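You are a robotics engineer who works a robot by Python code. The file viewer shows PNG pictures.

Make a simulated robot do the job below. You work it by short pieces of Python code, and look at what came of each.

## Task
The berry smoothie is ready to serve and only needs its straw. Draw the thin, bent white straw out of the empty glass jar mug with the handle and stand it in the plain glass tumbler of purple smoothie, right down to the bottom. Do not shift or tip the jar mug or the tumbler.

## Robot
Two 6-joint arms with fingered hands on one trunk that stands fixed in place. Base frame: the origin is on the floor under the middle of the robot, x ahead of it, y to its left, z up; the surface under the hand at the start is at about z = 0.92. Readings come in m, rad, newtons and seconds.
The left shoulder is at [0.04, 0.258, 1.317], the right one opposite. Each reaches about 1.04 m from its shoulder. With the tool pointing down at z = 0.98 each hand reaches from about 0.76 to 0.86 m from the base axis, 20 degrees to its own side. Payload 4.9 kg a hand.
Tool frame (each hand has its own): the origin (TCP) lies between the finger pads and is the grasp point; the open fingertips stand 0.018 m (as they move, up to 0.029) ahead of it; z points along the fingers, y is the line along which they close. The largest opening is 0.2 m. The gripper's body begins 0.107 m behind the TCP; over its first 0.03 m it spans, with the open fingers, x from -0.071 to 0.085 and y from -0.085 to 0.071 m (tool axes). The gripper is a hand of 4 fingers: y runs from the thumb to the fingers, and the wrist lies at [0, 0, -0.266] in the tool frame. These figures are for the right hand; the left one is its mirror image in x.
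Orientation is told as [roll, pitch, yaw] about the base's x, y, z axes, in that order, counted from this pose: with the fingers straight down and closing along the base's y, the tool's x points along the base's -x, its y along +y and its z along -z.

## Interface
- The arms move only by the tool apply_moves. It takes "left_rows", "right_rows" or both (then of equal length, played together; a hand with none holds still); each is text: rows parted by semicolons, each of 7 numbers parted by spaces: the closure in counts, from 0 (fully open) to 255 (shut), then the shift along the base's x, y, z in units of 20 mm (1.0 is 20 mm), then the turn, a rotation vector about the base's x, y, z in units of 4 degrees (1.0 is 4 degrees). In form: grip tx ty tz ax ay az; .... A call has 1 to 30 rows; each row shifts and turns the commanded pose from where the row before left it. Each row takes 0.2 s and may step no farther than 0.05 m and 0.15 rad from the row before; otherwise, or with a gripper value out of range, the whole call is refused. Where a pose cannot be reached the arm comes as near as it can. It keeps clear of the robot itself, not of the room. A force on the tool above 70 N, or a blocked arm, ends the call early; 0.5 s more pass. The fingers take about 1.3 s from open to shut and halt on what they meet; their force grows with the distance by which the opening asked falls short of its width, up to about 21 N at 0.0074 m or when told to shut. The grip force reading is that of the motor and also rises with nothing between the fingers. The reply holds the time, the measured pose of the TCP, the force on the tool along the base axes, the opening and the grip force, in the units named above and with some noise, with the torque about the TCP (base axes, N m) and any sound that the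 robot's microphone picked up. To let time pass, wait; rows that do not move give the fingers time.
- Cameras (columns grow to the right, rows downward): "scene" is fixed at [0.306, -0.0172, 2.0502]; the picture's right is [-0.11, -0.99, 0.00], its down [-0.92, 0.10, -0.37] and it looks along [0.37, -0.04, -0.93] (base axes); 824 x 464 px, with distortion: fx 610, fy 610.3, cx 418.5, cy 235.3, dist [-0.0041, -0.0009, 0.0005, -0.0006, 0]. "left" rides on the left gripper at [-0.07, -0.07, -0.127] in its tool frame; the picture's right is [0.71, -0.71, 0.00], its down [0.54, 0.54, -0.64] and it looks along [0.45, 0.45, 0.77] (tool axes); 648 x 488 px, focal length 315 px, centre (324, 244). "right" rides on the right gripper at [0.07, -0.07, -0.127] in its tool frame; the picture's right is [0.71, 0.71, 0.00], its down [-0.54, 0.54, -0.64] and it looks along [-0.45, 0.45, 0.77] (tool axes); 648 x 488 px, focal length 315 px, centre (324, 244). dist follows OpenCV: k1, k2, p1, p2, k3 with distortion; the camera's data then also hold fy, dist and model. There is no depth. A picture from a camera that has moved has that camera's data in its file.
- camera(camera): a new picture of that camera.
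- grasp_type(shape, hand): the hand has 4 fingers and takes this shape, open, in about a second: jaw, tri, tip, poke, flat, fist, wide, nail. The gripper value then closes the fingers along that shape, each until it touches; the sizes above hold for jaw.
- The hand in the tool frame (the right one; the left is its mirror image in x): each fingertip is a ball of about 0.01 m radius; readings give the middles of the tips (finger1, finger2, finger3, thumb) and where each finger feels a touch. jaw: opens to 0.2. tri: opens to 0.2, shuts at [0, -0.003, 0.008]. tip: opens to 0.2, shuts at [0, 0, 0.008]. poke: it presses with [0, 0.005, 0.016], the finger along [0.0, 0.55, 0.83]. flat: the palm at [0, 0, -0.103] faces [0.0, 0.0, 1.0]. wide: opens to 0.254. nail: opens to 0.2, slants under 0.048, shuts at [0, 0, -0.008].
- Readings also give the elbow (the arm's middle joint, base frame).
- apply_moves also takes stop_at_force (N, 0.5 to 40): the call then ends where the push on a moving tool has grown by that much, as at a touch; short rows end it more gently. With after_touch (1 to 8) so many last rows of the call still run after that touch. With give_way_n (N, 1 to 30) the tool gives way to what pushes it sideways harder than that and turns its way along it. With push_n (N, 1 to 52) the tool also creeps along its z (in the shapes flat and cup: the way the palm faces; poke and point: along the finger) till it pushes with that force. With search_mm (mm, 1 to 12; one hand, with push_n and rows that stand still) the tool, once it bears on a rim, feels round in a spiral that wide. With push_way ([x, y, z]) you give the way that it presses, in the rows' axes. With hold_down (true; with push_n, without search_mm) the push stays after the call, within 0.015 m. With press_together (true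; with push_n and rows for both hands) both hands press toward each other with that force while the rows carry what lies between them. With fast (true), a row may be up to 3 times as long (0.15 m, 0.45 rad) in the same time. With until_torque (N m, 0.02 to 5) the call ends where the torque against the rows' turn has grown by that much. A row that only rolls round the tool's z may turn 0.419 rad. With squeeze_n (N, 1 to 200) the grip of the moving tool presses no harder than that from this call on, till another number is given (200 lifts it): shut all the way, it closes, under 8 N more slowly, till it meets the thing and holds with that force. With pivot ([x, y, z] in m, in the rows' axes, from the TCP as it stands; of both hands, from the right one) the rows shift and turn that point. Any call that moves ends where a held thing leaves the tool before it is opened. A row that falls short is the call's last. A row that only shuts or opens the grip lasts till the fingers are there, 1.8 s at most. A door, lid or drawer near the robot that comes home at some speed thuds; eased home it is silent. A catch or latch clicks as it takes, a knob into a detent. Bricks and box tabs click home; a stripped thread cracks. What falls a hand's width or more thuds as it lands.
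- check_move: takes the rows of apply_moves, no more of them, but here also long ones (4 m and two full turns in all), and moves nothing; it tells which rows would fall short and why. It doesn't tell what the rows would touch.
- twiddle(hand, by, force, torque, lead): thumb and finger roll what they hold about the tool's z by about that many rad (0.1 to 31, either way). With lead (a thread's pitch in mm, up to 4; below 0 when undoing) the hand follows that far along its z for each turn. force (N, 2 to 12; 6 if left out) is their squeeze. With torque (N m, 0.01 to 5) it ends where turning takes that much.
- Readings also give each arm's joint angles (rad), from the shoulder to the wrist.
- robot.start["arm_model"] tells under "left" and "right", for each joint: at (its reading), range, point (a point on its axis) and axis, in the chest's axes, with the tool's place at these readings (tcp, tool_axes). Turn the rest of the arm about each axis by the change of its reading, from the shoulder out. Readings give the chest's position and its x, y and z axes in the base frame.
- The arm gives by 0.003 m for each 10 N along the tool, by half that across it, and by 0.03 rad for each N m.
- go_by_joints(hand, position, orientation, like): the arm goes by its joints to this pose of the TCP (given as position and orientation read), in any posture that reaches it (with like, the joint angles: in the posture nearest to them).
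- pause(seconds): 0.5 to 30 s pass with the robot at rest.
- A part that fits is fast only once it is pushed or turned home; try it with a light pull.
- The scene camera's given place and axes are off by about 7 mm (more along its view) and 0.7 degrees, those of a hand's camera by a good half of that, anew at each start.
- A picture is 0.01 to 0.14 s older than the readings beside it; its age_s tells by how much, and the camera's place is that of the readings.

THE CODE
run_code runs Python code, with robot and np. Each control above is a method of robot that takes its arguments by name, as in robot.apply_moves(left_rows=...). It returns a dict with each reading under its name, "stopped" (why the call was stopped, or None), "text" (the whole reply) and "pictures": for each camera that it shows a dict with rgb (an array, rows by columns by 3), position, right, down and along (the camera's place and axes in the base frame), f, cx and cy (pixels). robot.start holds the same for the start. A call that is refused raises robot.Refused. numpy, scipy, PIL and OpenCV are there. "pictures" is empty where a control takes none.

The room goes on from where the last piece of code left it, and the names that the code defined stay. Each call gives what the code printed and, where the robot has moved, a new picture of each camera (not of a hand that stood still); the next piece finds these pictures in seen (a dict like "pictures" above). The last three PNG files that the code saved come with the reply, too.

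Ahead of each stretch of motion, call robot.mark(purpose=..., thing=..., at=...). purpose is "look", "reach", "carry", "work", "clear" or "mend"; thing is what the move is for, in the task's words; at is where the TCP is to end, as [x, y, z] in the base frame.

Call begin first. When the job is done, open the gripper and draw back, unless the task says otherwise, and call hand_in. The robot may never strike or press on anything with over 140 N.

Request:
begin()

```text
The code runs in /workdir/runs/start0.
time_s: 0.0
left_position: [0.4436, 0.405, 1.1999]
left_orientation: [0.001, 0.001, 0.002]
left_ft_force: [-0.1, 0.2, -0.8]
left_wrist_torque: [0.0, 0.0, 0.04]
left_gripper_width: 0.1998
left_gripper_force: 0.1
left_shape: jaw
left_fingertips: [[-0.1099, -0.0003, 0.0077], [0.0002, 0.1105, 0.0076], [0.11, -0.0005, 0.0075], [-0.0003, -0.1095, 0.0085]]
left_joint angles: [-0.024, 2.395, 0.0, 2.054, -1.222, 1.419, -1.63]
left_elbow: [0.0783, 0.5124, 1.5879]
right_position: [0.4063, -0.4609, 1.2036]
right_orientation: [0.0, 0.0, -0.516]
right_ft_force: [-0.9, 0.4, -0.2]
right_wrist_torque: [0.0, 0.01, 0.01]
right_gripper_width: 0.1997
right_gripper_force: 0.1
right_shape: jaw
right_fingertips: [[0.1091, 0.0002, 0.0083], [0.0002, 0.1088, 0.0082], [-0.1086, 0.0005, 0.0082], [0.0005, -0.1099, 0.0083]]
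right_joint angles: [0.321, 1.714, 0.0, 2.086, -2.08, 2.229, 1.815]
right_elbow: [0.054, -0.6268, 1.3793]
chest position: [0.0002, -0.0001, 1.3174]
chest axes: [[1.0, 0.0, 0.0], [0.0, 1.0, 0.0], [0.0, 0.0, 1.0]]
at 0 s; pictures: scene, right, left
```

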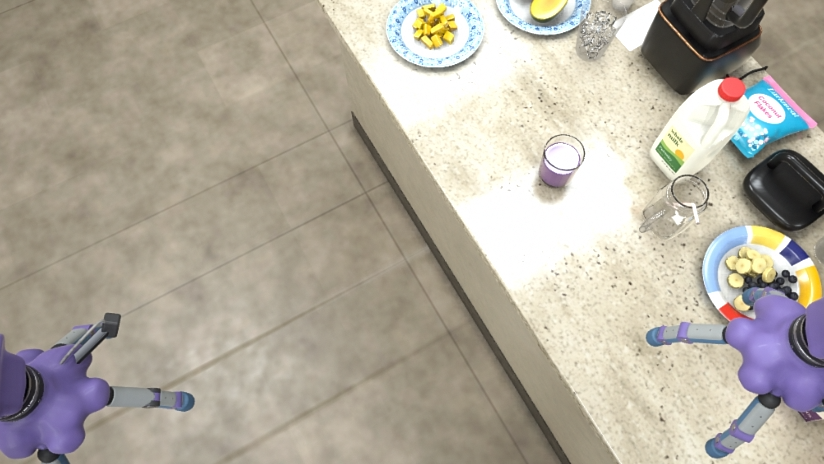

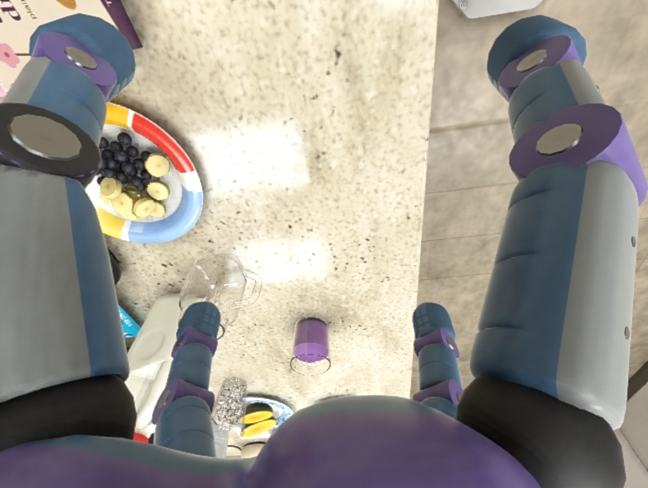

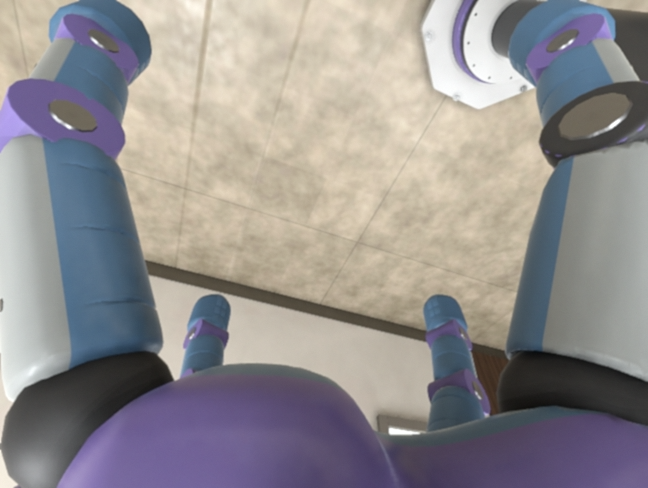

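```python
import numpy as np, cv2
from PIL import Image
S=robot.start
print(S.keys())
for k,v in S['pictures'].items():
    print(k,{a:b for a,b in v.items() if a!='rgb'})
print(S['arm_model'])
def crop(p,box,s,name):
    im=Image.fromarray(p['rgb']).crop(box); im=im.resize((im.width*s,im.height*s),Image.BICUBIC); im.save(name)
crop(S['pictures']['scene'],(620,150,740,260),8,'a.png')
crop(S['pictures']['scene'],(510,110,620,210),8,'b.png')
crop(S['pictures']['right'],(150,230,350,390),5,'c.png')
```

```text
dict_keys(['stopped', 'text', 'time_s', 'left_position', 'left_orientation', 'left_ft_force', 'left_wrist_torque', 'left_gripper_width', 'left_gripper_force', 'left_shape', 'left_fingertips', 'left_joint angles', 'left_elbow', 'right_position', 'right_orientation', 'right_ft_force', 'right_wrist_torque', 'right_gripper_width', 'right_gripper_force', 'right_shape', 'right_fingertips', 'right_joint angles', 'right_elbow', 'chest position', 'chest axes', 'pictures', 'arm_model'])
scene {'position': array([ 0.306 , -0.0172,  2.0502]), 'right': array([-0.1062, -0.9943,  0.    ]), 'down': array([-0.9246,  0.0987, -0.3679]), 'along': array([ 0.3658, -0.0391, -0.9299]), 'f': 610.0, 'cx': 418.5, 'cy': 235.3, 'fy': 610.3, 'dist': array([-0.0041, -0.0009,  0.0005, -0.0006,  0.    ]), 'model': 'radial', 'age_s': 0.033}
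right {'position': array([ 0.3106, -0.4885,  1.3303]), 'right': array([-2.654e-01,  9.641e-01, -3.000e-04]), 'down': array([0.7395, 0.2037, 0.6417]), 'along': array([ 0.6187,  0.1701, -0.767 ]), 'f': 315.1, 'cx': 324.0, 'cy': 244.0, 'age_s': 0.031}
left {'position': array([0.5131, 0.3357, 1.3273]), 'right': array([-7.071e-01, -7.071e-01,  7.000e-04]), 'down': array([-0.5412,  0.5417,  0.6432]), 'along': array([-0.4552,  0.4544, -0.7658]), 'f': 315.1, 'cx': 324.0, 'cy': 244.0, 'age_s': 0.019}
{'left': {'at': [-0.02443, 2.39494, 0.0, 2.05443, -1.22225, 1.41965, -1.63084], 'range': [[-1.15192, 2.96706], [-0.40143, 2.56563], [0.0, 0.0], [0.03491, 2.51327], [-2.86234, 2.86234], [-2.86234, 2.86234], [-3.00197, 3.00197]], 'point': [[0.04, 0.1816, 0.0], [0.04, 0.2581, 0.0], [0.042, 0.3341, 0.0822], [0.0795, 0.5115, 0.273], [0.2068, 0.491, 0.2477], [0.444, 0.4056, 0.1495], [0.444, 0.4056, 0.0945]], 'axis': [[0.0, -1.0, 0.0], [0.9997, 0.0, -0.0245], [0.0, 0.0, 0.0], [-0.0167, 0.734, -0.6789], [-0.8766, 0.3158, 0.363], [-0.052, 0.8643, 0.5002], [-0.0002, -0.0001, 1.0]], 'slides': [False, False, False, False, False, False, False], 'tcp': [0.444, 0.4056, -0.1162], 'tool_axes': [[-1.0, 0.0, -0.0002], [0.0, 1.0, 0.0001], [0.0002, 0.0001, -1.0]]}, 'right': {'at': [0.32184, 1.71479, 0.0, 2.08602, -2.08113, 2.22861, 1.81514], 'range': [[-1.15192, 2.96706], [-0.40143, 2.56563], [0.0, 0.0], [0.03491, 2.51327], [-2.86234, 2.86234], [-2.86234, 2.86234], [-3.00197, 3.00197]], 'point': [[0.04, -0.1817, 0.0], [0.04, -0.2581, 0.0], [0.0349, -0.3689, 0.0152], [0.0542, -0.6274, 0.0611], [0.1761, -0.5936, 0.0966], [0.4055, -0.4617, 0.1529], [0.4055, -0.4617, 0.0979]], 'axis': [[0.0, -1.0, 0.0], [-0.9487, 0.0, -0.3163], [0.0, 0.0, 0.0], [-0.313, 0.1434, 0.9389], [0.8479, 0.4876, 0.2082], [0.2332, 0.8339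, -0.5002], [-0.0001, 0.0, -1.0]], 'slides': [False, False, False, False, False, False, False], 'tcp': [0.4055, -0.4617, -0.1128], 'tool_axes': [[-0.8693, 0.4943, 0.0001], [0.4943, 0.8693, 0.0], [-0.0001, 0.0, -1.0]]}}
at 0 s; pictures: a.png, b.png, c.png
```

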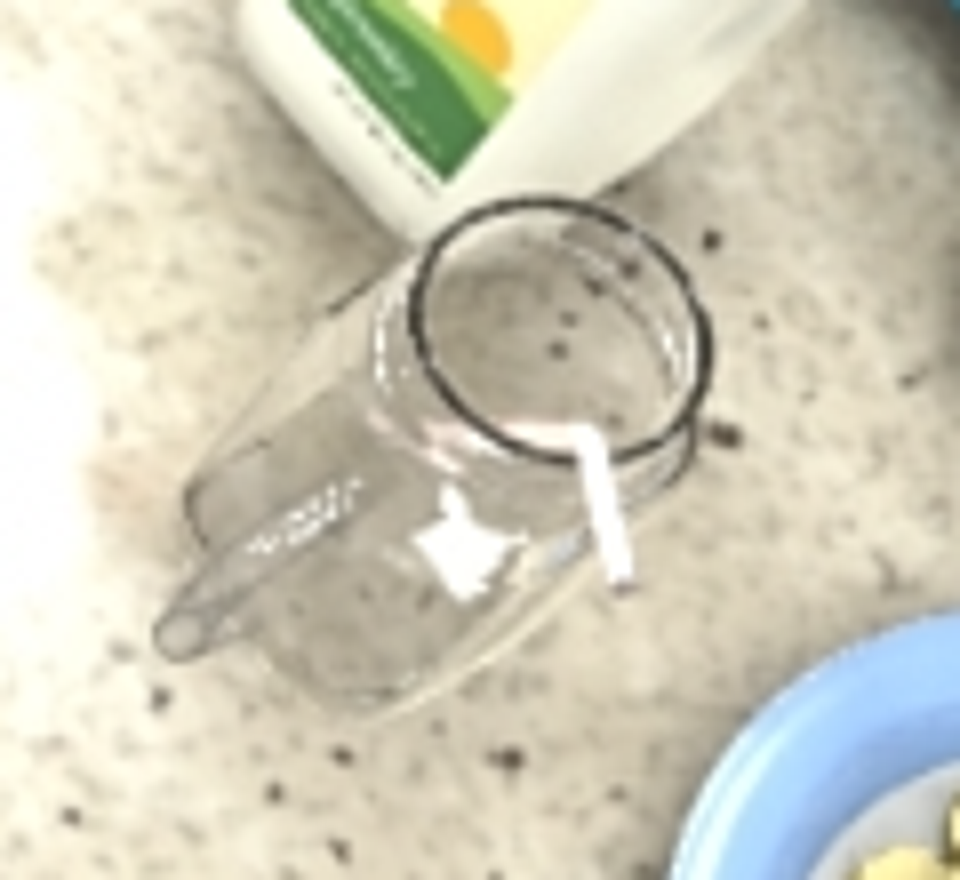

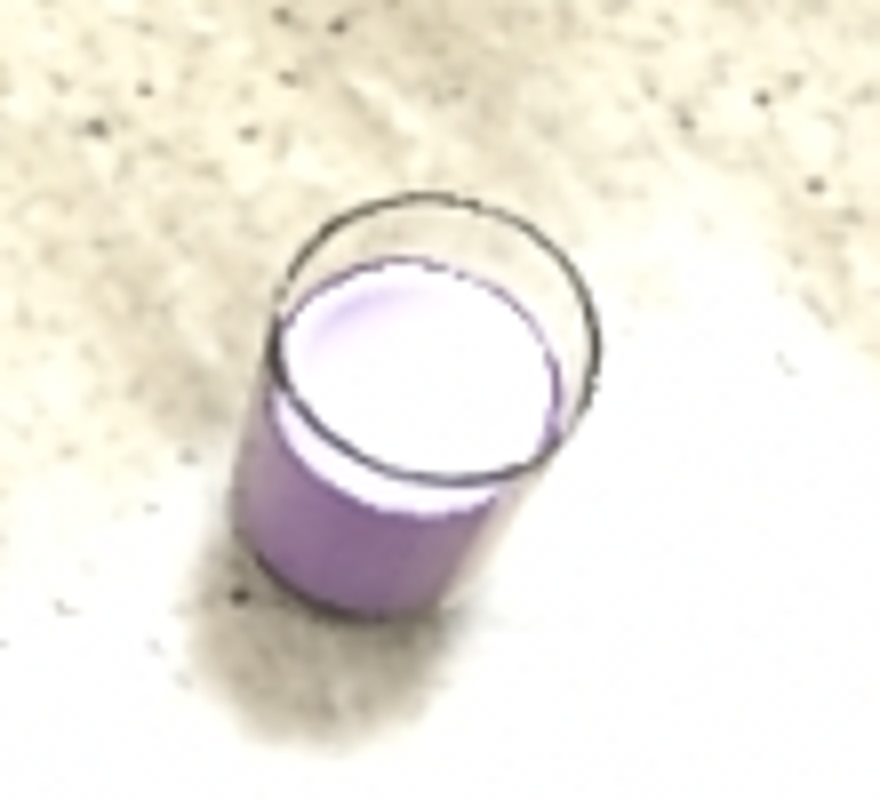

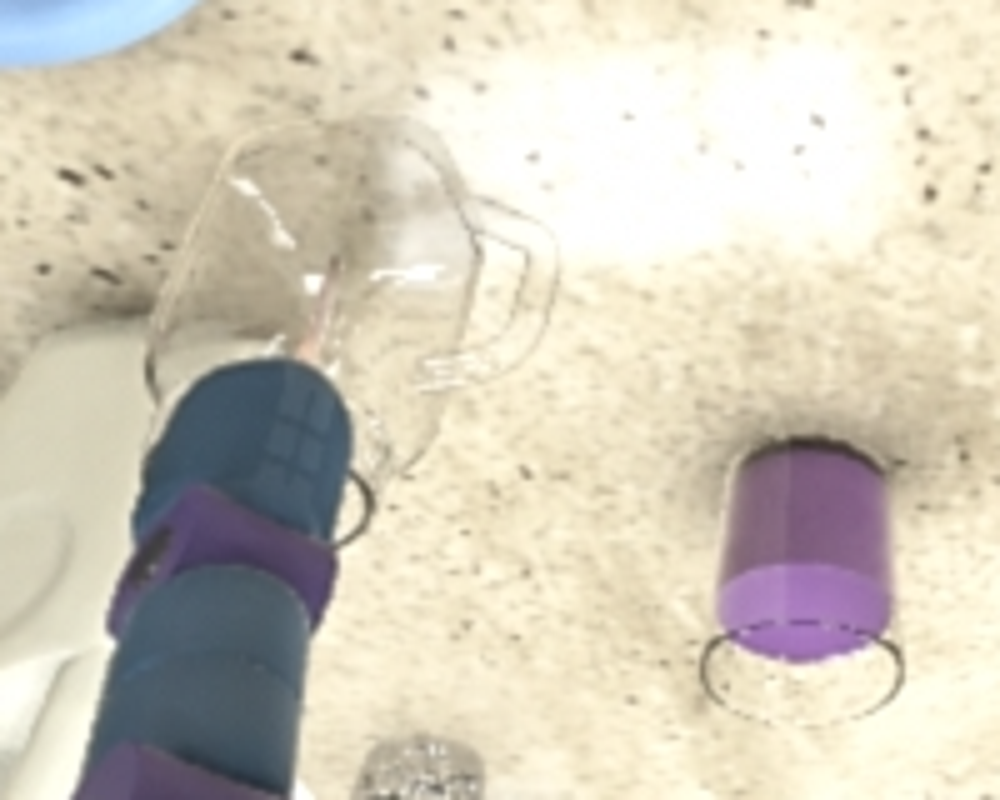

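```python
from scipy.spatial.transform import Rotation as Rot
from scipy.optimize import least_squares
def ray(p,u,v):
    fy=p.get('fy',p['f'])
    if 'dist' in p:
        K=np.array([[p['f'],0,p['cx']],[0,fy,p['cy']],[0,0,1.]])
        x,y=cv2.undistortPoints(np.array([[[u,v]]],float),K,np.array(p['dist']))[0,0]
    else: x,y=(u-p['cx'])/p['f'],(v-p['cy'])/fy
    d=x*np.array(p['right'])+y*np.array(p['down'])+np.array(p['along'])
    return np.array(p['position']),d/np.linalg.norm(d)
def proj(p,X):
    X=np.atleast_2d(X)-p['position']
    x=X@p['right'];y=X@p['down'];z=X@p['along']
    x=x/z;y=y/z
    if 'dist' in p:
        k1,k2,p1,p2,k3=p['dist'];r2=x*x+y*y;g=1+k1*r2+k2*r2*r2
        x,y=x*g+2*p1*x*y+p2*(r2+2*x*x),y*g+p1*(r2+2*y*y)+2*p2*x*y
    return np.c_[x*p['f']+p['cx'],y*p.get('fy',p['f'])+p['cy']]
def onz(p,u,v,z):
    o,d=ray(p,u,v);return o+d*(z-o[2])/d[2]
def tri(*rs):
    A=np.zeros((3,3));b=np.zeros(3)
    for o,d in rs:
        M=np.eye(3)-np.outer(d,d);A+=M;b+=M@o
    X=np.linalg.solve(A,b)
    return X,[np.linalg.norm(np.cross(X-o,d)) for o,d in rs]
sc=S['pictures']['scene'];r0=S['pictures']['right']
def px(box0,s,u,v): return box0[0]+u/s-.5, box0[1]+v/s-.5
print('tumbler rim',tri(ray(sc,*px((510,110),8,436,338)),ray(r0,*px((150,230),5,802,673))))
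print('tumbler liq',tri(ray(sc,*px((510,110),8,418,388)),ray(r0,*px((150,230),5,805,612))))
for z in (1.0,1.03,1.05,1.07,1.09,1.11):
    print(z,'jar rim',onz(sc,*px((620,150),8,560,331),z),'bend',onz(sc,*px((620,150),8,588,432),z),'tip',onz(sc,*px((620,150),8,623,585),z))
print('jar base',onz(sc,*px((620,150),8,335,570),.92),onz(r0,*px((150,230),5,345,200),.92))
# averaged pictures
def avg(cam,n=6):
    ps=[robot.camera(camera=cam)['pictures'][cam] for i in range(n)]
    q=dict(ps[0]);q['rgb']=np.mean([p['rgb'].astype(float) for p in ps],0).round().astype(np.uint8);return q
sc=avg('scene');r0=avg('right')
crop(sc,(650,170,730,250),12,'a.png')
crop(r0,(170,240,280,350),9,'b.png')
crop(sc,(480,0,824,330),3,'c.png')
```

```text
tumbler rim (array([ 0.85922614, -0.36237673,  1.01349427]), [np.float64(0.003641444650951215), np.float64(0.0036414446509511456)])
tumbler liq (array([ 0.85872347, -0.36280911,  0.98845421]), [np.float64(0.002930523387272077), np.float64(0.002930523387271783)])
1.0 jar rim [ 0.75494087 -0.58566594  1.        ] bend [ 0.72839095 -0.58513983  1.        ] tip [ 0.68919214 -0.58263642  1.        ]
1.03 jar rim [ 0.74211643 -0.56942715  1.03      ] bend [ 0.71632493 -0.56891607  1.03      ] tip [ 0.67824588 -0.56648417  1.03      ]
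1.05 jar rim [ 0.73356681 -0.55860129  1.05      ] bend [ 0.70828092 -0.55810023  1.05      ] tip [ 0.67094837 -0.55571601  1.05      ]
1.07 jar rim [ 0.72501718 -0.54777543  1.07      ] bend [ 0.70023691 -0.54728439  1.07      ] tip [ 0.66365086 -0.54494784  1.07      ]
1.09 jar rim [ 0.71646755 -0.53694957  1.09      ] bend [ 0.6921929  -0.53646855  1.09      ] tip [ 0.65635336 -0.53417967  1.09      ]
1.11 jar rim [ 0.70791793 -0.52612371  1.11      ] bend [ 0.68414889 -0.5256527   1.11      ] tip [ 0.64905585 -0.52341151  1.11      ]
jar base [ 0.7300585  -0.55453016  0.92      ] [ 0.75099157 -0.56666684  0.92      ]
at 0 s; pictures: a.png, b.png, c.png
```

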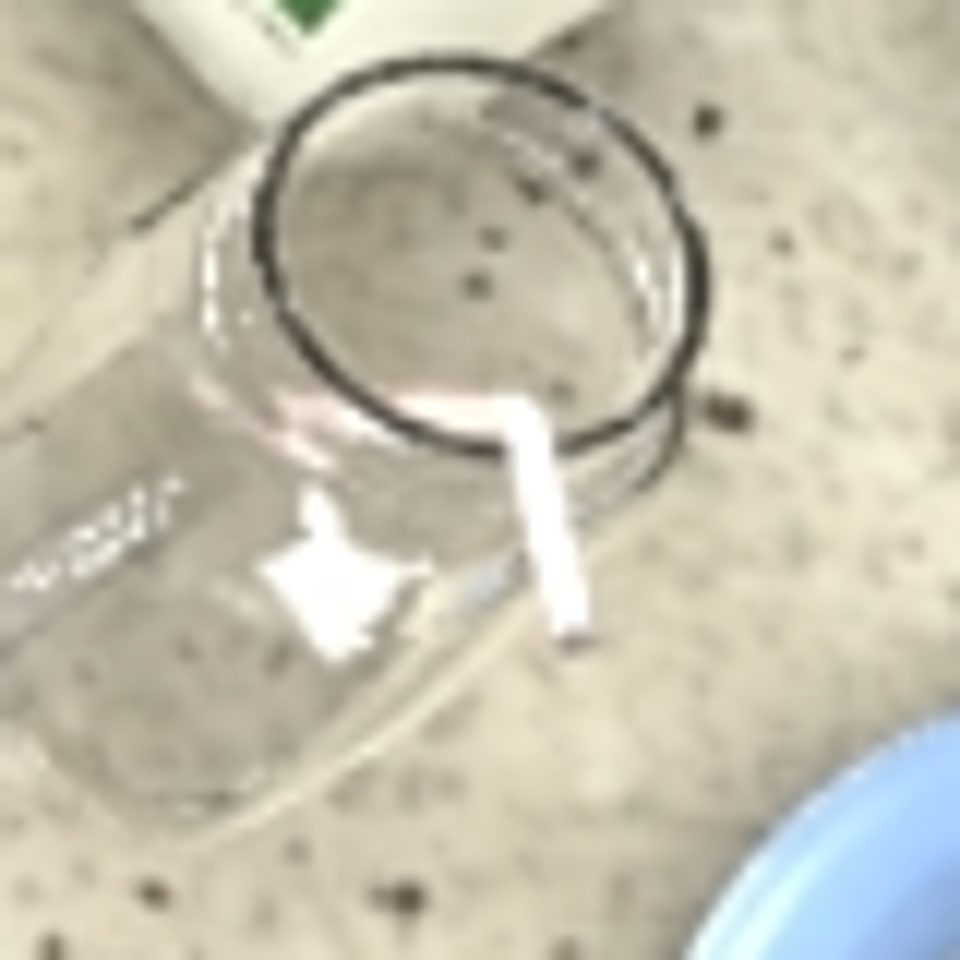

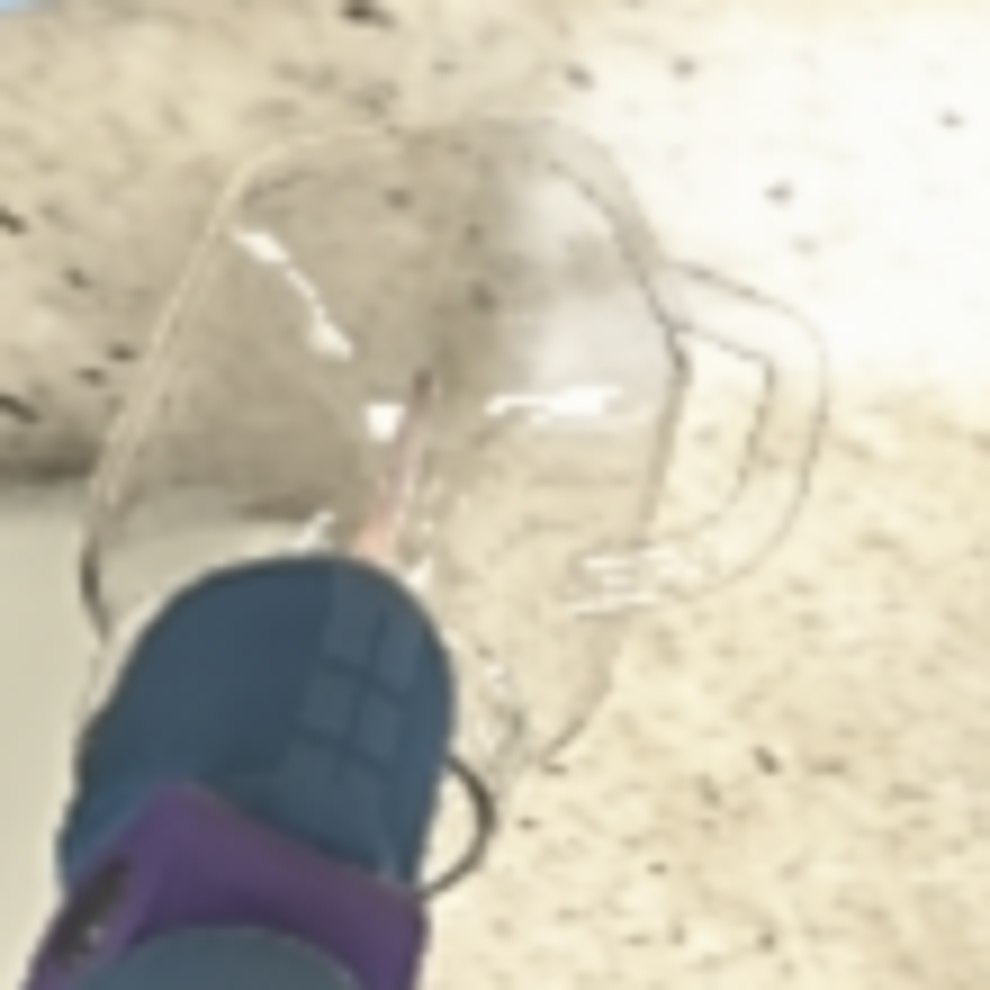

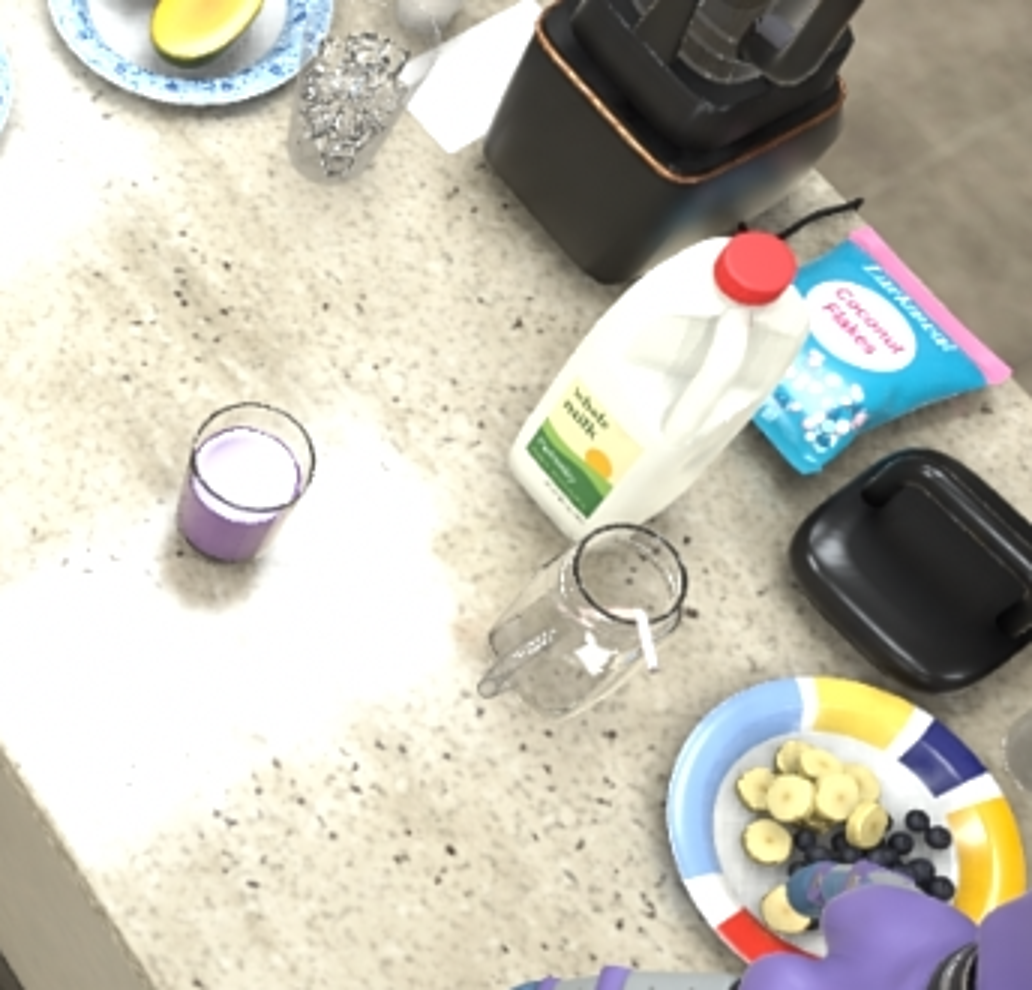

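```python
def plane(p,a,b):
    o,d1=ray(p,*a);o,d2=ray(p,*b);n=np.cross(d1,d2);return o,n/np.linalg.norm(n)
o1,n1=plane(sc,px((650,170),12,300,408),px((650,170),12,520,412))
o2,n2=plane(r0,px((170,240),9,425,380),px((170,240),9,374,545))
d=np.cross(n1,n2);d/=np.linalg.norm(d);d*=np.sign(d[2]);print('dir',d,np.degrees(np.arccos(d[2])))
for z in (.93,1.0,1.05,1.08,1.1):
    X=np.linalg.solve(np.array([n1,n2,[0,0,1]]),[n1@o1,n2@o2,z]);print(X,(proj(sc,X)[0]+.5-[650,170])*12,(proj(r0,X)[0]+.5-[170,240])*9)
def circ(c,r,n=200):
    t=np.linspace(0,2*np.pi,n);return np.c_[c[0]+r*np.cos(t),c[1]+r*np.sin(t),np.full(n,c[2])]
def fitcirc(obs,x0):
    def f(x):
        e=[]
        for p,pts in obs:
            for u,v in pts:
                X=onz(p,u,v,x[2]);e.append(np.hypot(*(X[:2]-x[:2]))-x[3])
        return e
    r=least_squares(f,x0);return r.x,np.std(r.fun)
jar_sc=[px((650,170),12,*q) for q in [(440,63),(262,225),(700,295),(530,450),(330,375),(330,100),(600,115),(660,405),(420,433)]]
jar_r=[px((170,240),9,*q) for q in [(455,763),(487,820),(465,865),(430,888)]]
print('jar',fitcirc([(sc,jar_sc),(r0,jar_r)],[.73,-.56,1.05,.035]))
t_sc=[px((510,110),8,*q) for q in [(425,196),(273,345),(597,350),(450,483),(340,445),(320,232),(540,240),(555,452)]]
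t_r=[px((150,230),5,*q) for q in [(703,672),(902,672),(800,622),(730,710),(870,712),(740,632),(865,633)]]
print('tumbler',fitcirc([(sc,t_sc),(r0,t_r)],[.86,-.36,1.01,.035]))
print('tumbler base near edge',onz(sc,*px((510,110),8,335,612),.92),onz(r0,*px((150,230),5,810,438),.92))
print('cap',tri(ray(sc,732,88),ray(r0,138,440)))
print('milk base',[onz(sc,*px((480,0),3,*q),.92) for q in [(512,465),(578,540)]])
for z in (1.1,1.15,1.2): print(onz(sc,732,88,z))
crop(r0,(100,180,460,488),3,'a.png')
crop(sc,(500,30,824,330),3,'b.png')
```

```text
dir [-0.41457239  0.08710403  0.90583807] 25.063604775882546
[ 0.76315539 -0.56467049  0.93      ] [173.50045559 406.14124062] [434.98621597 348.14441177]
[ 0.73111868 -0.55793939  1.        ] [349.09709526 409.33817984] [381.7862085  520.26103577]
[ 0.70823532 -0.55313147  1.05      ] [489.56696802 411.90060463] [333.31064863 677.09277524]
[ 0.69450531 -0.55024671  1.08      ] [580.79548344 413.56718051] [298.48430261 789.76556213]
[ 0.68535196 -0.54832354  1.1       ] [644.81304794 414.73779877] [272.25381211 874.62839741]
jar (array([ 0.73120646, -0.55683823,  1.0559795 ,  0.03203991]), np.float64(0.0014157879721470995))
tumbler (array([ 0.8563971 , -0.3614683 ,  1.01751106,  0.03865496]), np.float64(0.003291885438171655))
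tumbler base near edge [ 0.83008011 -0.34844439  0.92      ] [ 0.84215039 -0.3696088   0.92      ]
cap (array([ 0.86563309, -0.61496866,  1.16784303]), [np.float64(0.0049525548750660965), np.float64(0.004952554875066016)])
milk base [array([ 0.88071829, -0.56926613,  0.92      ]), array([ 0.81839742, -0.60021463,  0.92      ])]
[ 0.91046119 -0.66739136  1.1       ]
[ 0.87865414 -0.63317797  1.15      ]
[ 0.84684709 -0.59896457  1.2       ]
at 0 s; pictures: a.png, b.png
```

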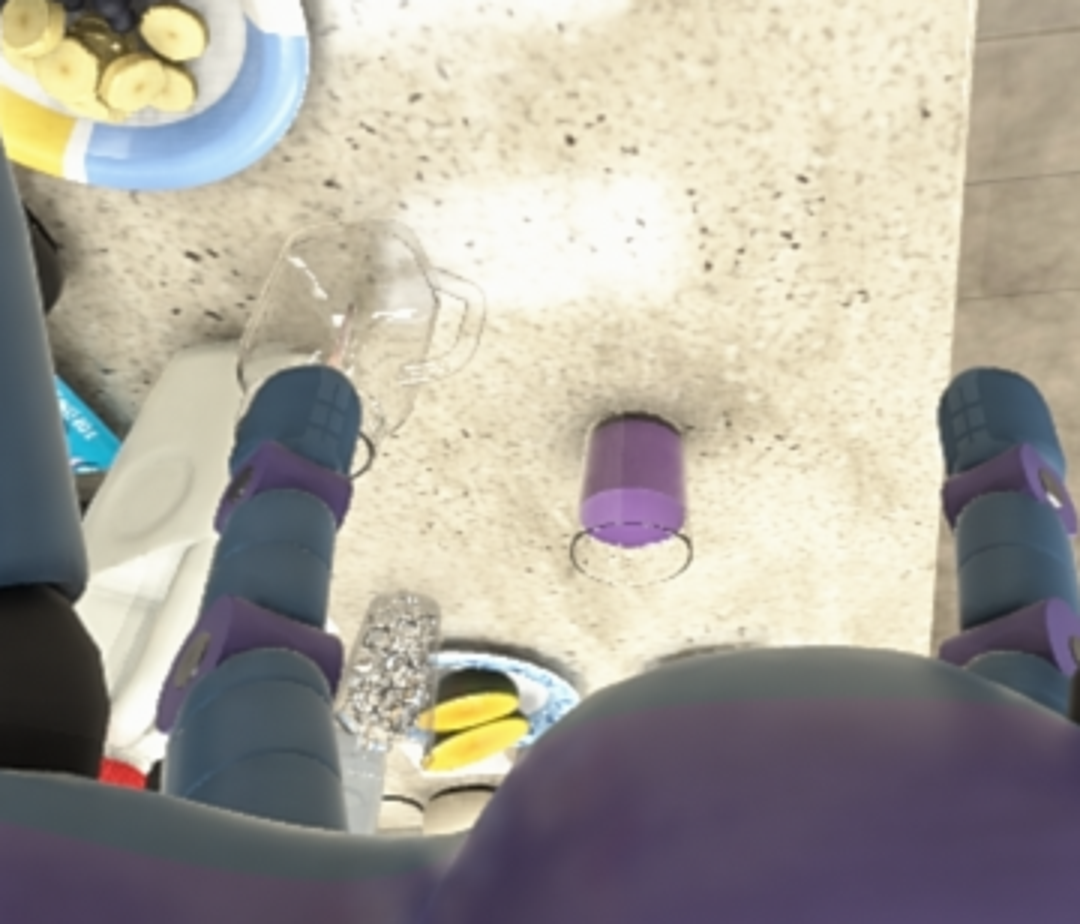

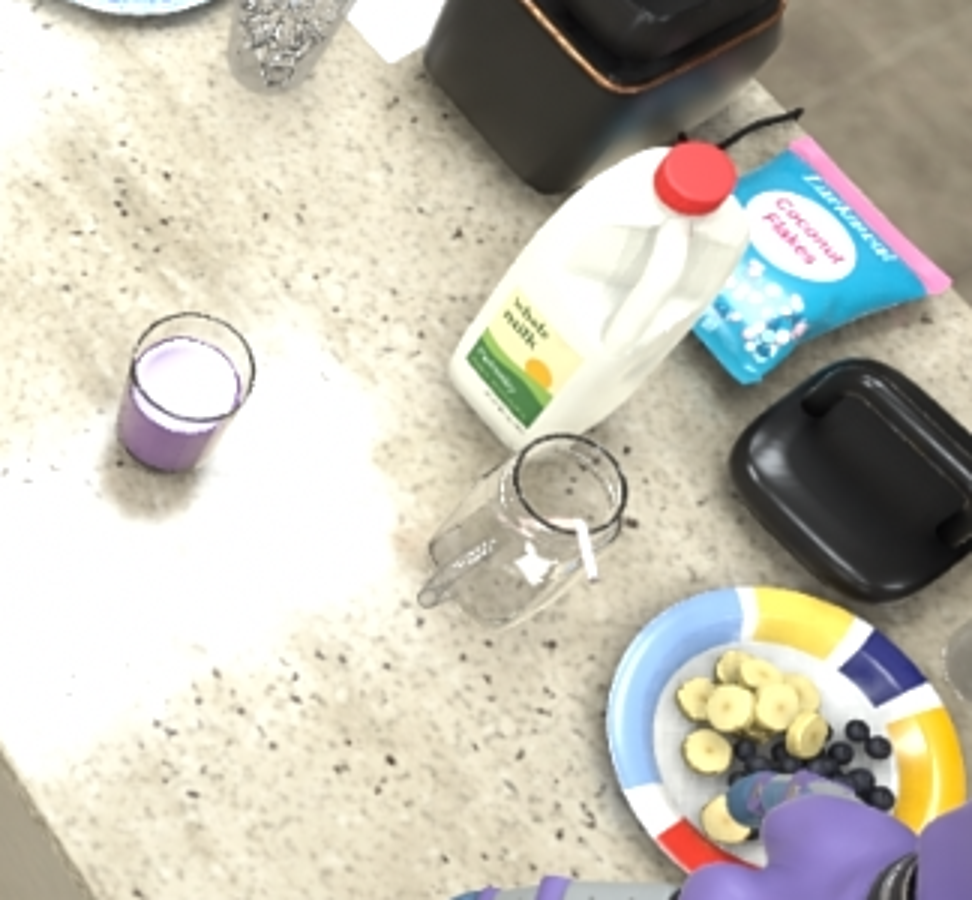

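```python
R0=np.diag([-1.,1,-1])
def Rtool(o): return Rot.from_euler('xyz',o).as_matrix()@R0
def rows_to(p0,Ra,p1,Rb,g0,g1,n,ease=True):
    rv=Rot.from_matrix(Rb@Ra.T).as_rotvec();dp=np.array(p1)-np.array(p0)
    t=np.linspace(0,1,n+1);s=(0.5*t+0.5*(3*t*t-2*t**3)) if ease else t
    return [[g0+(g1-g0)*s[i+1],*(dp*(s[i+1]-s[i])/.02),*(np.degrees(rv)*(s[i+1]-s[i])/4)] for i in range(n)]
def txt(rows): return '; '.join('%d '%round(r[0])+' '.join('%.4f'%x for x in r[1:]) for r in rows)
robot.mark(purpose='reach',thing='the bent white straw in the jar mug',at=[0.675,-0.547,1.07])
r=robot.grasp_type(shape='tip',hand='right');print(r['text'])
P=np.array(r['right_position']);Rc=Rtool(r['right_orientation'])
Rg=Rtool([0,np.radians(-40),np.radians(-11)])
G=np.array([.675,-.547,1.068]);pre=G-Rg[:,2]*.08
rows=rows_to(P,Rc,pre,Rg,0,180,8)+rows_to(pre,Rg,G,Rg,180,180,3)
up=G+d*.16
T=np.array([.778,-.345,1.066])
rows+=rows_to(G,Rg,up,Rg,255,255,4)+rows_to(up,Rg,T+[0,0,.14],Rg,255,255,7)+rows_to(T+[0,0,.14],Rg,T,Rg,255,255,4)
print(robot.check_move(right_rows=txt(rows))['text'])
```

```text
time_s: 0.9
left_position: [0.4437, 0.405, 1.1999]
left_orientation: [0.001, 0.001, 0.002]
left_ft_force: [-0.9, -0.1, 1.0]
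left_wrist_torque: [0.02, 0.04, -0.02]
left_gripper_width: 0.1998
left_gripper_force: 0.0
left_shape: jaw
left_fingertips: [[-0.1099, -0.0003, 0.0077], [0.0002, 0.1105, 0.0076], [0.11, -0.0005, 0.0075], [-0.0003, -0.1095, 0.0085]]
left_joint angles: [-0.024, 2.395, 0.0, 2.054, -1.222, 1.419, -1.63]
left_elbow: [0.0783, 0.5124, 1.5879]
right_position: [0.4064, -0.4609, 1.2036]
right_orientation: [0.0, 0.0, -0.516]
right_ft_force: [-0.3, 0.5, -1.1]
right_wrist_torque: [0.0, 0.0, 0.01]
right_gripper_width: 0.1997
right_gripper_force: 0.1
right_shape: tip
right_fingertips: [[0.1438, 0.0008, -0.0122], [0.0002, 0.1088, 0.0082], [-0.1439, -0.0002, -0.012], [0.0005, -0.1099, 0.0083]]
right_joint angles: [0.321, 1.714, 0.0, 2.086, -2.08, 2.229, 1.815]
right_elbow: [0.054, -0.6268, 1.3793]
chest position: [0.0002, -0.0001, 1.3174]
chest axes: [[1.0, 0.0, 0.0], [0.0, 1.0, 0.0], [0.0, 0.0, 1.0]]
right hand would fall short: row 19, 20, 21, 22, 26 (row 19: joint 2 at its end (1 is at the shoulder); short by 0.033 m and 0.0 rad; another posture of the arm reaches the last pose)
right fingertips at the last pose, as now bent (base frame): [[0.661, -0.323, 0.983], [0.803, -0.24, 1.06], [0.878, -0.366, 1.168], [0.761, -0.455, 1.06]]
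at 1 s; pictures: scene
```

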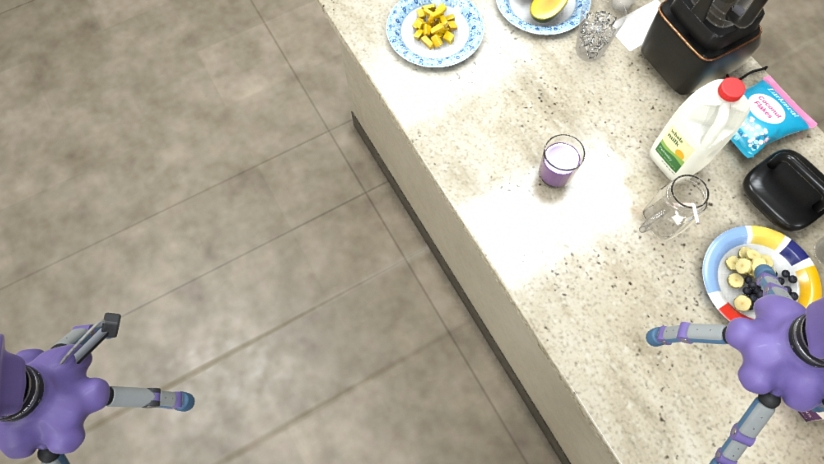

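```python
AM=S['arm_model']['right'];CH=np.array(S['chest position'])
def fk(q):
    R=np.eye(3);t=np.zeros(3);pts=[]
    for i in range(7):
        a=np.array(AM['axis'][i]);p=np.array(AM['point'][i]);pts.append(R@p+t+CH)
        if np.linalg.norm(a)<.1: continue
        Ri=Rot.from_rotvec(a/np.linalg.norm(a)*(q[i]-AM['at'][i])).as_matrix()
        t=R@(p-Ri@p)+t;R=R@Ri
    return R@np.array(AM['tcp'])+t+CH,R@np.array(AM['tool_axes']).T,pts
idx=[0,1,3,4,5,6]
def ik(p,R,q0):
    def f(x):
        q=np.zeros(7);q[idx]=x;a,b,_=fk(q);return np.r_[a-p,.3*Rot.from_matrix(b@R.T).as_rotvec()]
    r=least_squares(f,np.array(q0)[idx]);q=np.zeros(7);q[idx]=r.x;return q,np.linalg.norm(r.fun)
np.set_printoptions(precision=4,suppress=True,linewidth=150)
print(AM['range'])
for tilt in (20,30,40,50,60):
  for yaw2 in (-11,10,30):
    q=np.array(AM['at']);Ra=Rtool([0,-np.radians(tilt),np.radians(-11)]);Rb=Rtool([0,-np.radians(tilt),np.radians(yaw2)])
    c=np.array([.856,-.361,1.066]);Tt=c-.08*np.array([np.cos(np.radians(yaw2)),np.sin(np.radians(yaw2)),0])
    out=[]
    for p,R in [(G-Ra[:,2]*.08,Ra),(G,Ra),(G+d*.165,Ra),(Tt+[0,0,.115],Rb),(Tt,Rb),(Tt-Rb[:,2]*.08,Rb)]:
        q,e=ik(p,R,q);out.append((q,e))
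    print(tilt,yaw2,'j2',np.array([o[0][1] for o in out]).round(2),'j4',np.array([o[0][3] for o in out]).round(2),'j5',np.array([o[0][4] for o in out]).round(2),'j6',np.array([o[0][5] for o in out]).round(2),'j7',np.array([o[0][6] for o in out]).round(2),max(o[1] for o in out).round(4))
```

```text
[[-1.15192, 2.96706], [-0.40143, 2.56563], [0.0, 0.0], [0.03491, 2.51327], [-2.86234, 2.86234], [-2.86234, 2.86234], [-3.00197, 3.00197]]
20 -11 j2 [2.41 2.47 2.35 3.01 3.   3.  ] j4 [1.59 1.5  1.69 1.26 1.31 1.41] j5 [-1.07 -0.91 -1.23 -0.42 -0.38 -0.42] j6 [0.88 0.71 1.09 0.92 0.69 0.78] j7 [1.6  1.58 1.61 1.51 1.61 1.6 ] 0.0
20 10 j2 [2.41 2.47 2.35 2.9  2.89 2.86] j4 [1.59 1.5  1.69 1.22 1.26 1.37] j5 [-1.07 -0.91 -1.23 -0.33 -0.23 -0.34] j6 [0.88 0.71 1.09 0.97 0.74 0.82] j7 [1.6  1.58 1.61 0.98 1.   1.03] 0.0
20 30 j2 [2.41 2.47 2.35 2.83 2.82 2.77] j4 [1.59 1.5  1.69 1.03 1.09 1.17] j5 [-1.07 -0.91 -1.23 -0.27 -0.14 -0.27] j6 [0.88 0.71 1.09 1.16 0.94 1.02] j7 [1.6  1.58 1.61 0.44 0.44 0.46] 0.0
30 -11 j2 [2.21 2.35 2.15 3.   3.   3.  ] j4 [1.79 1.66 1.84 1.47 1.49 1.65] j5 [-1.52 -1.28 -1.57 -0.46 -0.51 -0.55] j6 [0.78 0.51 1.03 0.59 0.37 0.43] j7 [1.95 1.97 1.84 1.73 1.91 1.91] 0.0
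30 10 j2 [2.21 2.35 2.15 2.84 2.83 2.77] j4 [1.79 1.66 1.84 1.41 1.44 1.59] j5 [-1.52 -1.28 -1.57 -0.22 -0.06 -0.3 ] j6 [0.78 0.51 1.03 0.65 0.42 0.48] j7 [1.95 1.97 1.84 1.02 0.97 1.12] 0.0
30 30 j2 [2.21 2.35 2.15 2.75 2.74 2.65] j4 [1.79 1.66 1.84 1.21 1.24 1.36] j5 [-1.52 -1.28 -1.57 -0.09  0.09 -0.12] j6 [0.78 0.51 1.03 0.91 0.72 0.77] j7 [1.95 1.97 1.84 0.39 0.29 0.39] 0.0
40 -11 j2 [1.79 2.21 1.71 3.   3.   2.99] j4 [1.96 1.79 1.98 1.63 1.64 1.83] j5 [-2.15 -1.92 -2.16 -0.76 -1.64 -1.54] j6 [0.99 0.43 1.3  0.3  0.15 0.19] j7 [2.11 2.51 1.89 2.18 3.13 3.02] 0.0
40 10 j2 [1.79 2.21 1.71 2.77 2.77 2.65] j4 [1.96 1.79 1.98 1.57 1.58 1.76] j5 [-2.15 -1.92 -2.16 -0.07  0.58 -0.37] j6 [0.99 0.43 1.3  0.34 0.15 0.16] j7 [2.11 2.51 1.89 0.98 0.41 1.25] 0.0
40 30 j2 [1.79 2.21 1.71 2.66 2.66 2.52] j4 [1.96 1.79 1.98 1.34 1.35 1.5 ] j5 [-2.15 -1.92 -2.16  0.14  0.44  0.09] j6 [0.99 0.43 1.3  0.71 0.57 0.57] j7 [ 2.11  2.51  1.89  0.23 -0.02  0.2 ] 0.0
50 -11 j2 [1.57 1.08 1.57 2.99 3.   2.99] j4 [2.04 1.88 2.04 1.76 1.75 1.98] j5 [-2.54 -2.76 -2.42 -2.14 -2.81 -2.76] j6 [1.09 1.25 1.34 0.22 0.37 0.41] j7 [2.19 1.76 1.96 3.59 4.19 4.13] 0.0254
50 10 j2 [1.57 1.08 1.57 2.7  2.71 2.52] j4 [2.04 1.88 2.04 1.7  1.68 1.89] j5 [-2.54 -2.76 -2.42 -2.17 -4.07 -3.34] j6 [ 1.09  1.25  1.34 -0.09  0.24  0.14] j7 [2.19 1.76 1.96 3.24 4.95 4.11] 0.0254
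50 30 j2 [1.57 1.08 1.57 0.57 0.56 0.76] j4 [2.04 1.88 2.04 1.45 1.43 1.59] j5 [-2.54 -2.76 -2.42 -2.74 -2.62 -2.45] j6 [1.09 1.25 1.34 1.81 1.56 1.59] j7 [2.19 1.76 1.96 0.55 0.56 0.66] 0.0254
60 -11 j2 [1.57 1.22 1.57 2.99 3.   3.  ] j4 [2.11 1.94 2.11 1.86 1.81 2.07] j5 [-2.92 -2.84 -2.63 -2.87 -3.1  -3.1 ] j6 [1.   0.91 1.23 0.48 0.69 0.77] j7 [2.56 2.15 2.19 4.18 4.32 4.28] 0.0478
60 10 j2 [1.57 1.22 1.57 2.63 2.66 2.39] j4 [2.11 1.94 2.11 1.79 1.74 1.98] j5 [-2.92 -2.84 -2.63 -0.63 -0.52 -0.31] j6 [ 1.    0.91  1.23 -0.28 -0.53 -0.43] j7 [2.56 2.15 2.19 1.72 1.75 1.23] 0.0478
60 30 j2 [1.57 1.22 1.57 0.65 0.62 0.89] j4 [2.11 1.94 2.11 1.52 1.47 1.64] j5 [-2.92 -2.84 -2.63 -2.45 -2.34 -2.09] j6 [1.   0.91 1.23 1.5  1.29 1.19] j7 [2.56 2.15 2.19 0.66 0.6  0.73] 0.0478
at 1 s; pictures: none, as the robot has not moved
```

```python
def Rz(a): return Rot.from_euler('z',a,degrees=True).as_matrix()
def Rx(a): return Rot.from_euler('x',a,degrees=True).as_matrix()
def Ry(a): return Rot.from_euler('y',a,degrees=True).as_matrix()
def handpts():
    L=[]
    for s in (1,-1):
        for t in np.linspace(0,1,7): L.append((*(np.array([s*.05,0,-.11])*(1-t)+np.array([s*.144,0,-.012])*t),.016))
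    L+=[(.07,-.07,-.127,.035),(0,0,-.14,.08),(0,0,-.2,.06)]
    return np.array(L)
HP=handpts()
OBS={'jar':(.733,-.558,.046,1.058),'handle':(.72,-.495,.025,1.02),'milk':(.87,-.62,.07,1.10),'milktop':(.866,-.615,.04,1.175),'tumbler':(.856,-.361,.04,1.02),'plate':(.58,-.68,.12,.96)}
def clear(p,R):
    X=HP[:,:3]@R.T+p;best=(9,'')
    for k,(x,y,r,h) in OBS.items():
        a=np.maximum(np.hypot(X[:,0]-x,X[:,1]-y)-r,0);b=np.maximum(X[:,2]-h,0);m=(np.hypot(a,b)-HP[:,3]).min()
        if m<best[0]: best=(round(m,3),k)
    return best
for tilt in (20,30,40):
 for roll in (15,25,35):
  for dy in (0,15,30):
    q=np.array(AM['at']);Ra=Rz(-11)@Rx(roll)@Ry(-tilt)@R0;Rb=Rz(dy)@Ra;yaw2=dy-11
    Tt=c-.08*np.array([np.cos(np.radians(yaw2)),np.sin(np.radians(yaw2)),0])
    out=[];cl=[]
    for p,R in [(G-Ra[:,2]*.07,Ra),(G,Ra),(G+d*.165,Ra),(Tt+[0,0,.115],Rb),(Tt,Rb),(Tt-Rb[:,2]*.08,Rb)]:
        q,e=ik(p,R,q);out.append((q,e));cl.append(clear(p,R))
    Q=np.array([o[0] for o in out])
    print(tilt,roll,dy,'j2',Q[:,1].round(2),'j4min %.2f'%Q[:,3].min(),'j6min %.2f'%Q[:,5].min(),'err',max(o[1] for o in out).round(3),cl[1],cl[4])
```

```text
20 15 0 j2 [0.89 0.8  0.96 0.26 0.27 0.32] j4min 1.28 j6min 2.14 err 0.0 (np.float64(0.011), 'milk') (np.float64(0.089), 'tumbler')
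20 15 15 j2 [0.89 0.8  0.96 0.32 0.33 0.4 ] j4min 1.15 j6min 2.14 err 0.0 (np.float64(0.011), 'milk') (np.float64(0.069), 'jar')
20 15 30 j2 [0.89 0.8  0.96 0.35 0.36 0.42] j4min 0.94 j6min 2.14 err 0.0 (np.float64(0.011), 'milk') (np.float64(0.047), 'jar')
20 25 0 j2 [0.97 0.85 1.06 0.34 0.35 0.44] j4min 1.28 j6min 2.02 err 0.0 (np.float64(0.007), 'milk') (np.float64(0.086), 'tumbler')
20 25 15 j2 [0.97 0.85 1.06 0.38 0.39 0.47] j4min 1.08 j6min 2.02 err 0.0 (np.float64(0.007), 'milk') (np.float64(0.049), 'jar')
20 25 30 j2 [0.97 0.85 1.06 0.39 0.39 0.45] j4min 0.76 j6min 2.02 err 0.0 (np.float64(0.007), 'milk') (np.float64(0.03), 'jar')
20 35 0 j2 [1.02 0.89 1.16 0.42 0.42 0.54] j4min 1.25 j6min 1.93 err 0.0 (np.float64(0.002), 'milk') (np.float64(0.073), 'handle')
20 35 15 j2 [1.02 0.89 1.16 0.43 0.44 0.53] j4min 1.00 j6min 1.93 err 0.0 (np.float64(0.002), 'milk') (np.float64(0.03), 'jar')
20 35 30 j2 [1.02 0.89 1.16 0.41 0.41 0.47] j4min 0.37 j6min 1.93 err 0.0 (np.float64(0.002), 'milk') (np.float64(0.011), 'jar')
30 15 0 j2 [1.15 0.93 1.24 0.28 0.28 0.36] j4min 1.48 j6min 1.73 err 0.0 (np.float64(0.026), 'milktop') (np.float64(0.103), 'handle')
30 15 15 j2 [1.15 0.93 1.24 0.37 0.38 0.48] j4min 1.37 j6min 1.73 err 0.0 (np.float64(0.026), 'milktop') (np.float64(0.063), 'jar')
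30 15 30 j2 [1.15 0.93 1.24 0.42 0.43 0.52] j4min 1.17 j6min 1.73 err 0.0 (np.float64(0.026), 'milktop') (np.float64(0.03), 'jar')
30 25 0 j2 [1.27 0.99 1.52 0.37 0.37 0.5 ] j4min 1.48 j6min 1.46 err 0.0 (np.float64(0.026), 'milktop') (np.float64(0.088), 'handle')
30 25 15 j2 [1.27 0.99 1.52 0.44 0.44 0.57] j4min 1.31 j6min 1.46 err 0.0 (np.float64(0.026), 'milktop') (np.float64(0.048), 'jar')
30 25 30 j2 [1.27 0.99 1.52 0.45 0.46 0.56] j4min 1.04 j6min 1.46 err 0.0 (np.float64(0.026), 'milktop') (np.float64(0.013), 'jar')
30 35 0 j2 [1.35 1.04 1.57 0.45 0.45 0.62] j4min 1.44 j6min 1.33 err 0.009 (np.float64(0.024), 'milk') (np.float64(0.075), 'handle')
30 35 15 j2 [1.35 1.04 1.57 0.49 0.49 0.63] j4min 1.25 j6min 1.33 err 0.009 (np.float64(0.024), 'milk') (np.float64(0.036), 'jar')
30 35 30 j2 [1.35 1.04 1.57 0.48 0.48 0.57] j4min 0.89 j6min 1.33 err 0.009 (np.float64(0.024), 'milk') (np.float64(-0.005), 'jar')
40 15 0 j2 [1.57 2.05 1.57 0.29 0.29 0.39] j4min 1.65 j6min 0.35 err 0.018 (np.float64(0.042), 'milktop') (np.float64(0.097), 'handle')
40 15 15 j2 [1.57 2.05 1.57 2.71 2.71 2.56] j4min 1.55 j6min 0.26 err 0.018 (np.float64(0.042), 'milktop') (np.float64(0.061), 'jar')
40 15 30 j2 [1.57 2.05 1.57 2.65 2.64 2.49] j4min 1.35 j6min 0.35 err 0.018 (np.float64(0.042), 'milktop') (np.float64(0.014), 'jar')
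40 25 0 j2 [1.57 1.17 1.57 0.38 0.38 0.54] j4min 1.64 j6min 0.94 err 0.03 (np.float64(0.043), 'milktop') (np.float64(0.087), 'handle')
40 25 15 j2 [1.57 1.17 1.57 0.49 0.49 0.68] j4min 1.49 j6min 0.94 err 0.03 (np.float64(0.043), 'milktop') (np.float64(0.049), 'handle')
40 25 30 j2 [1.57 1.17 1.57 0.53 0.52 0.67] j4min 1.24 j6min 0.94 err 0.03 (np.float64(0.043), 'milktop') (np.float64(0.0), 'jar')
40 35 0 j2 [1.57 1.92 1.57 0.47 0.45 0.67] j4min 1.59 j6min 0.42 err 0.04 (np.float64(0.046), 'milktop') (np.float64(0.079), 'handle')
40 35 15 j2 [1.57 1.92 1.57 2.59 2.61 2.4 ] j4min 1.43 j6min 0.42 err 0.04 (np.float64(0.046), 'milktop') (np.float64(0.038), 'handle')
40 35 30 j2 [1.57 1.92 1.57 0.55 0.54 0.68] j4min 1.12 j6min 0.42 err 0.04 (np.float64(0.046), 'milktop') (np.float64(-0.01), 'jar')
at 1 s; pictures: none, as the robot has not moved
```

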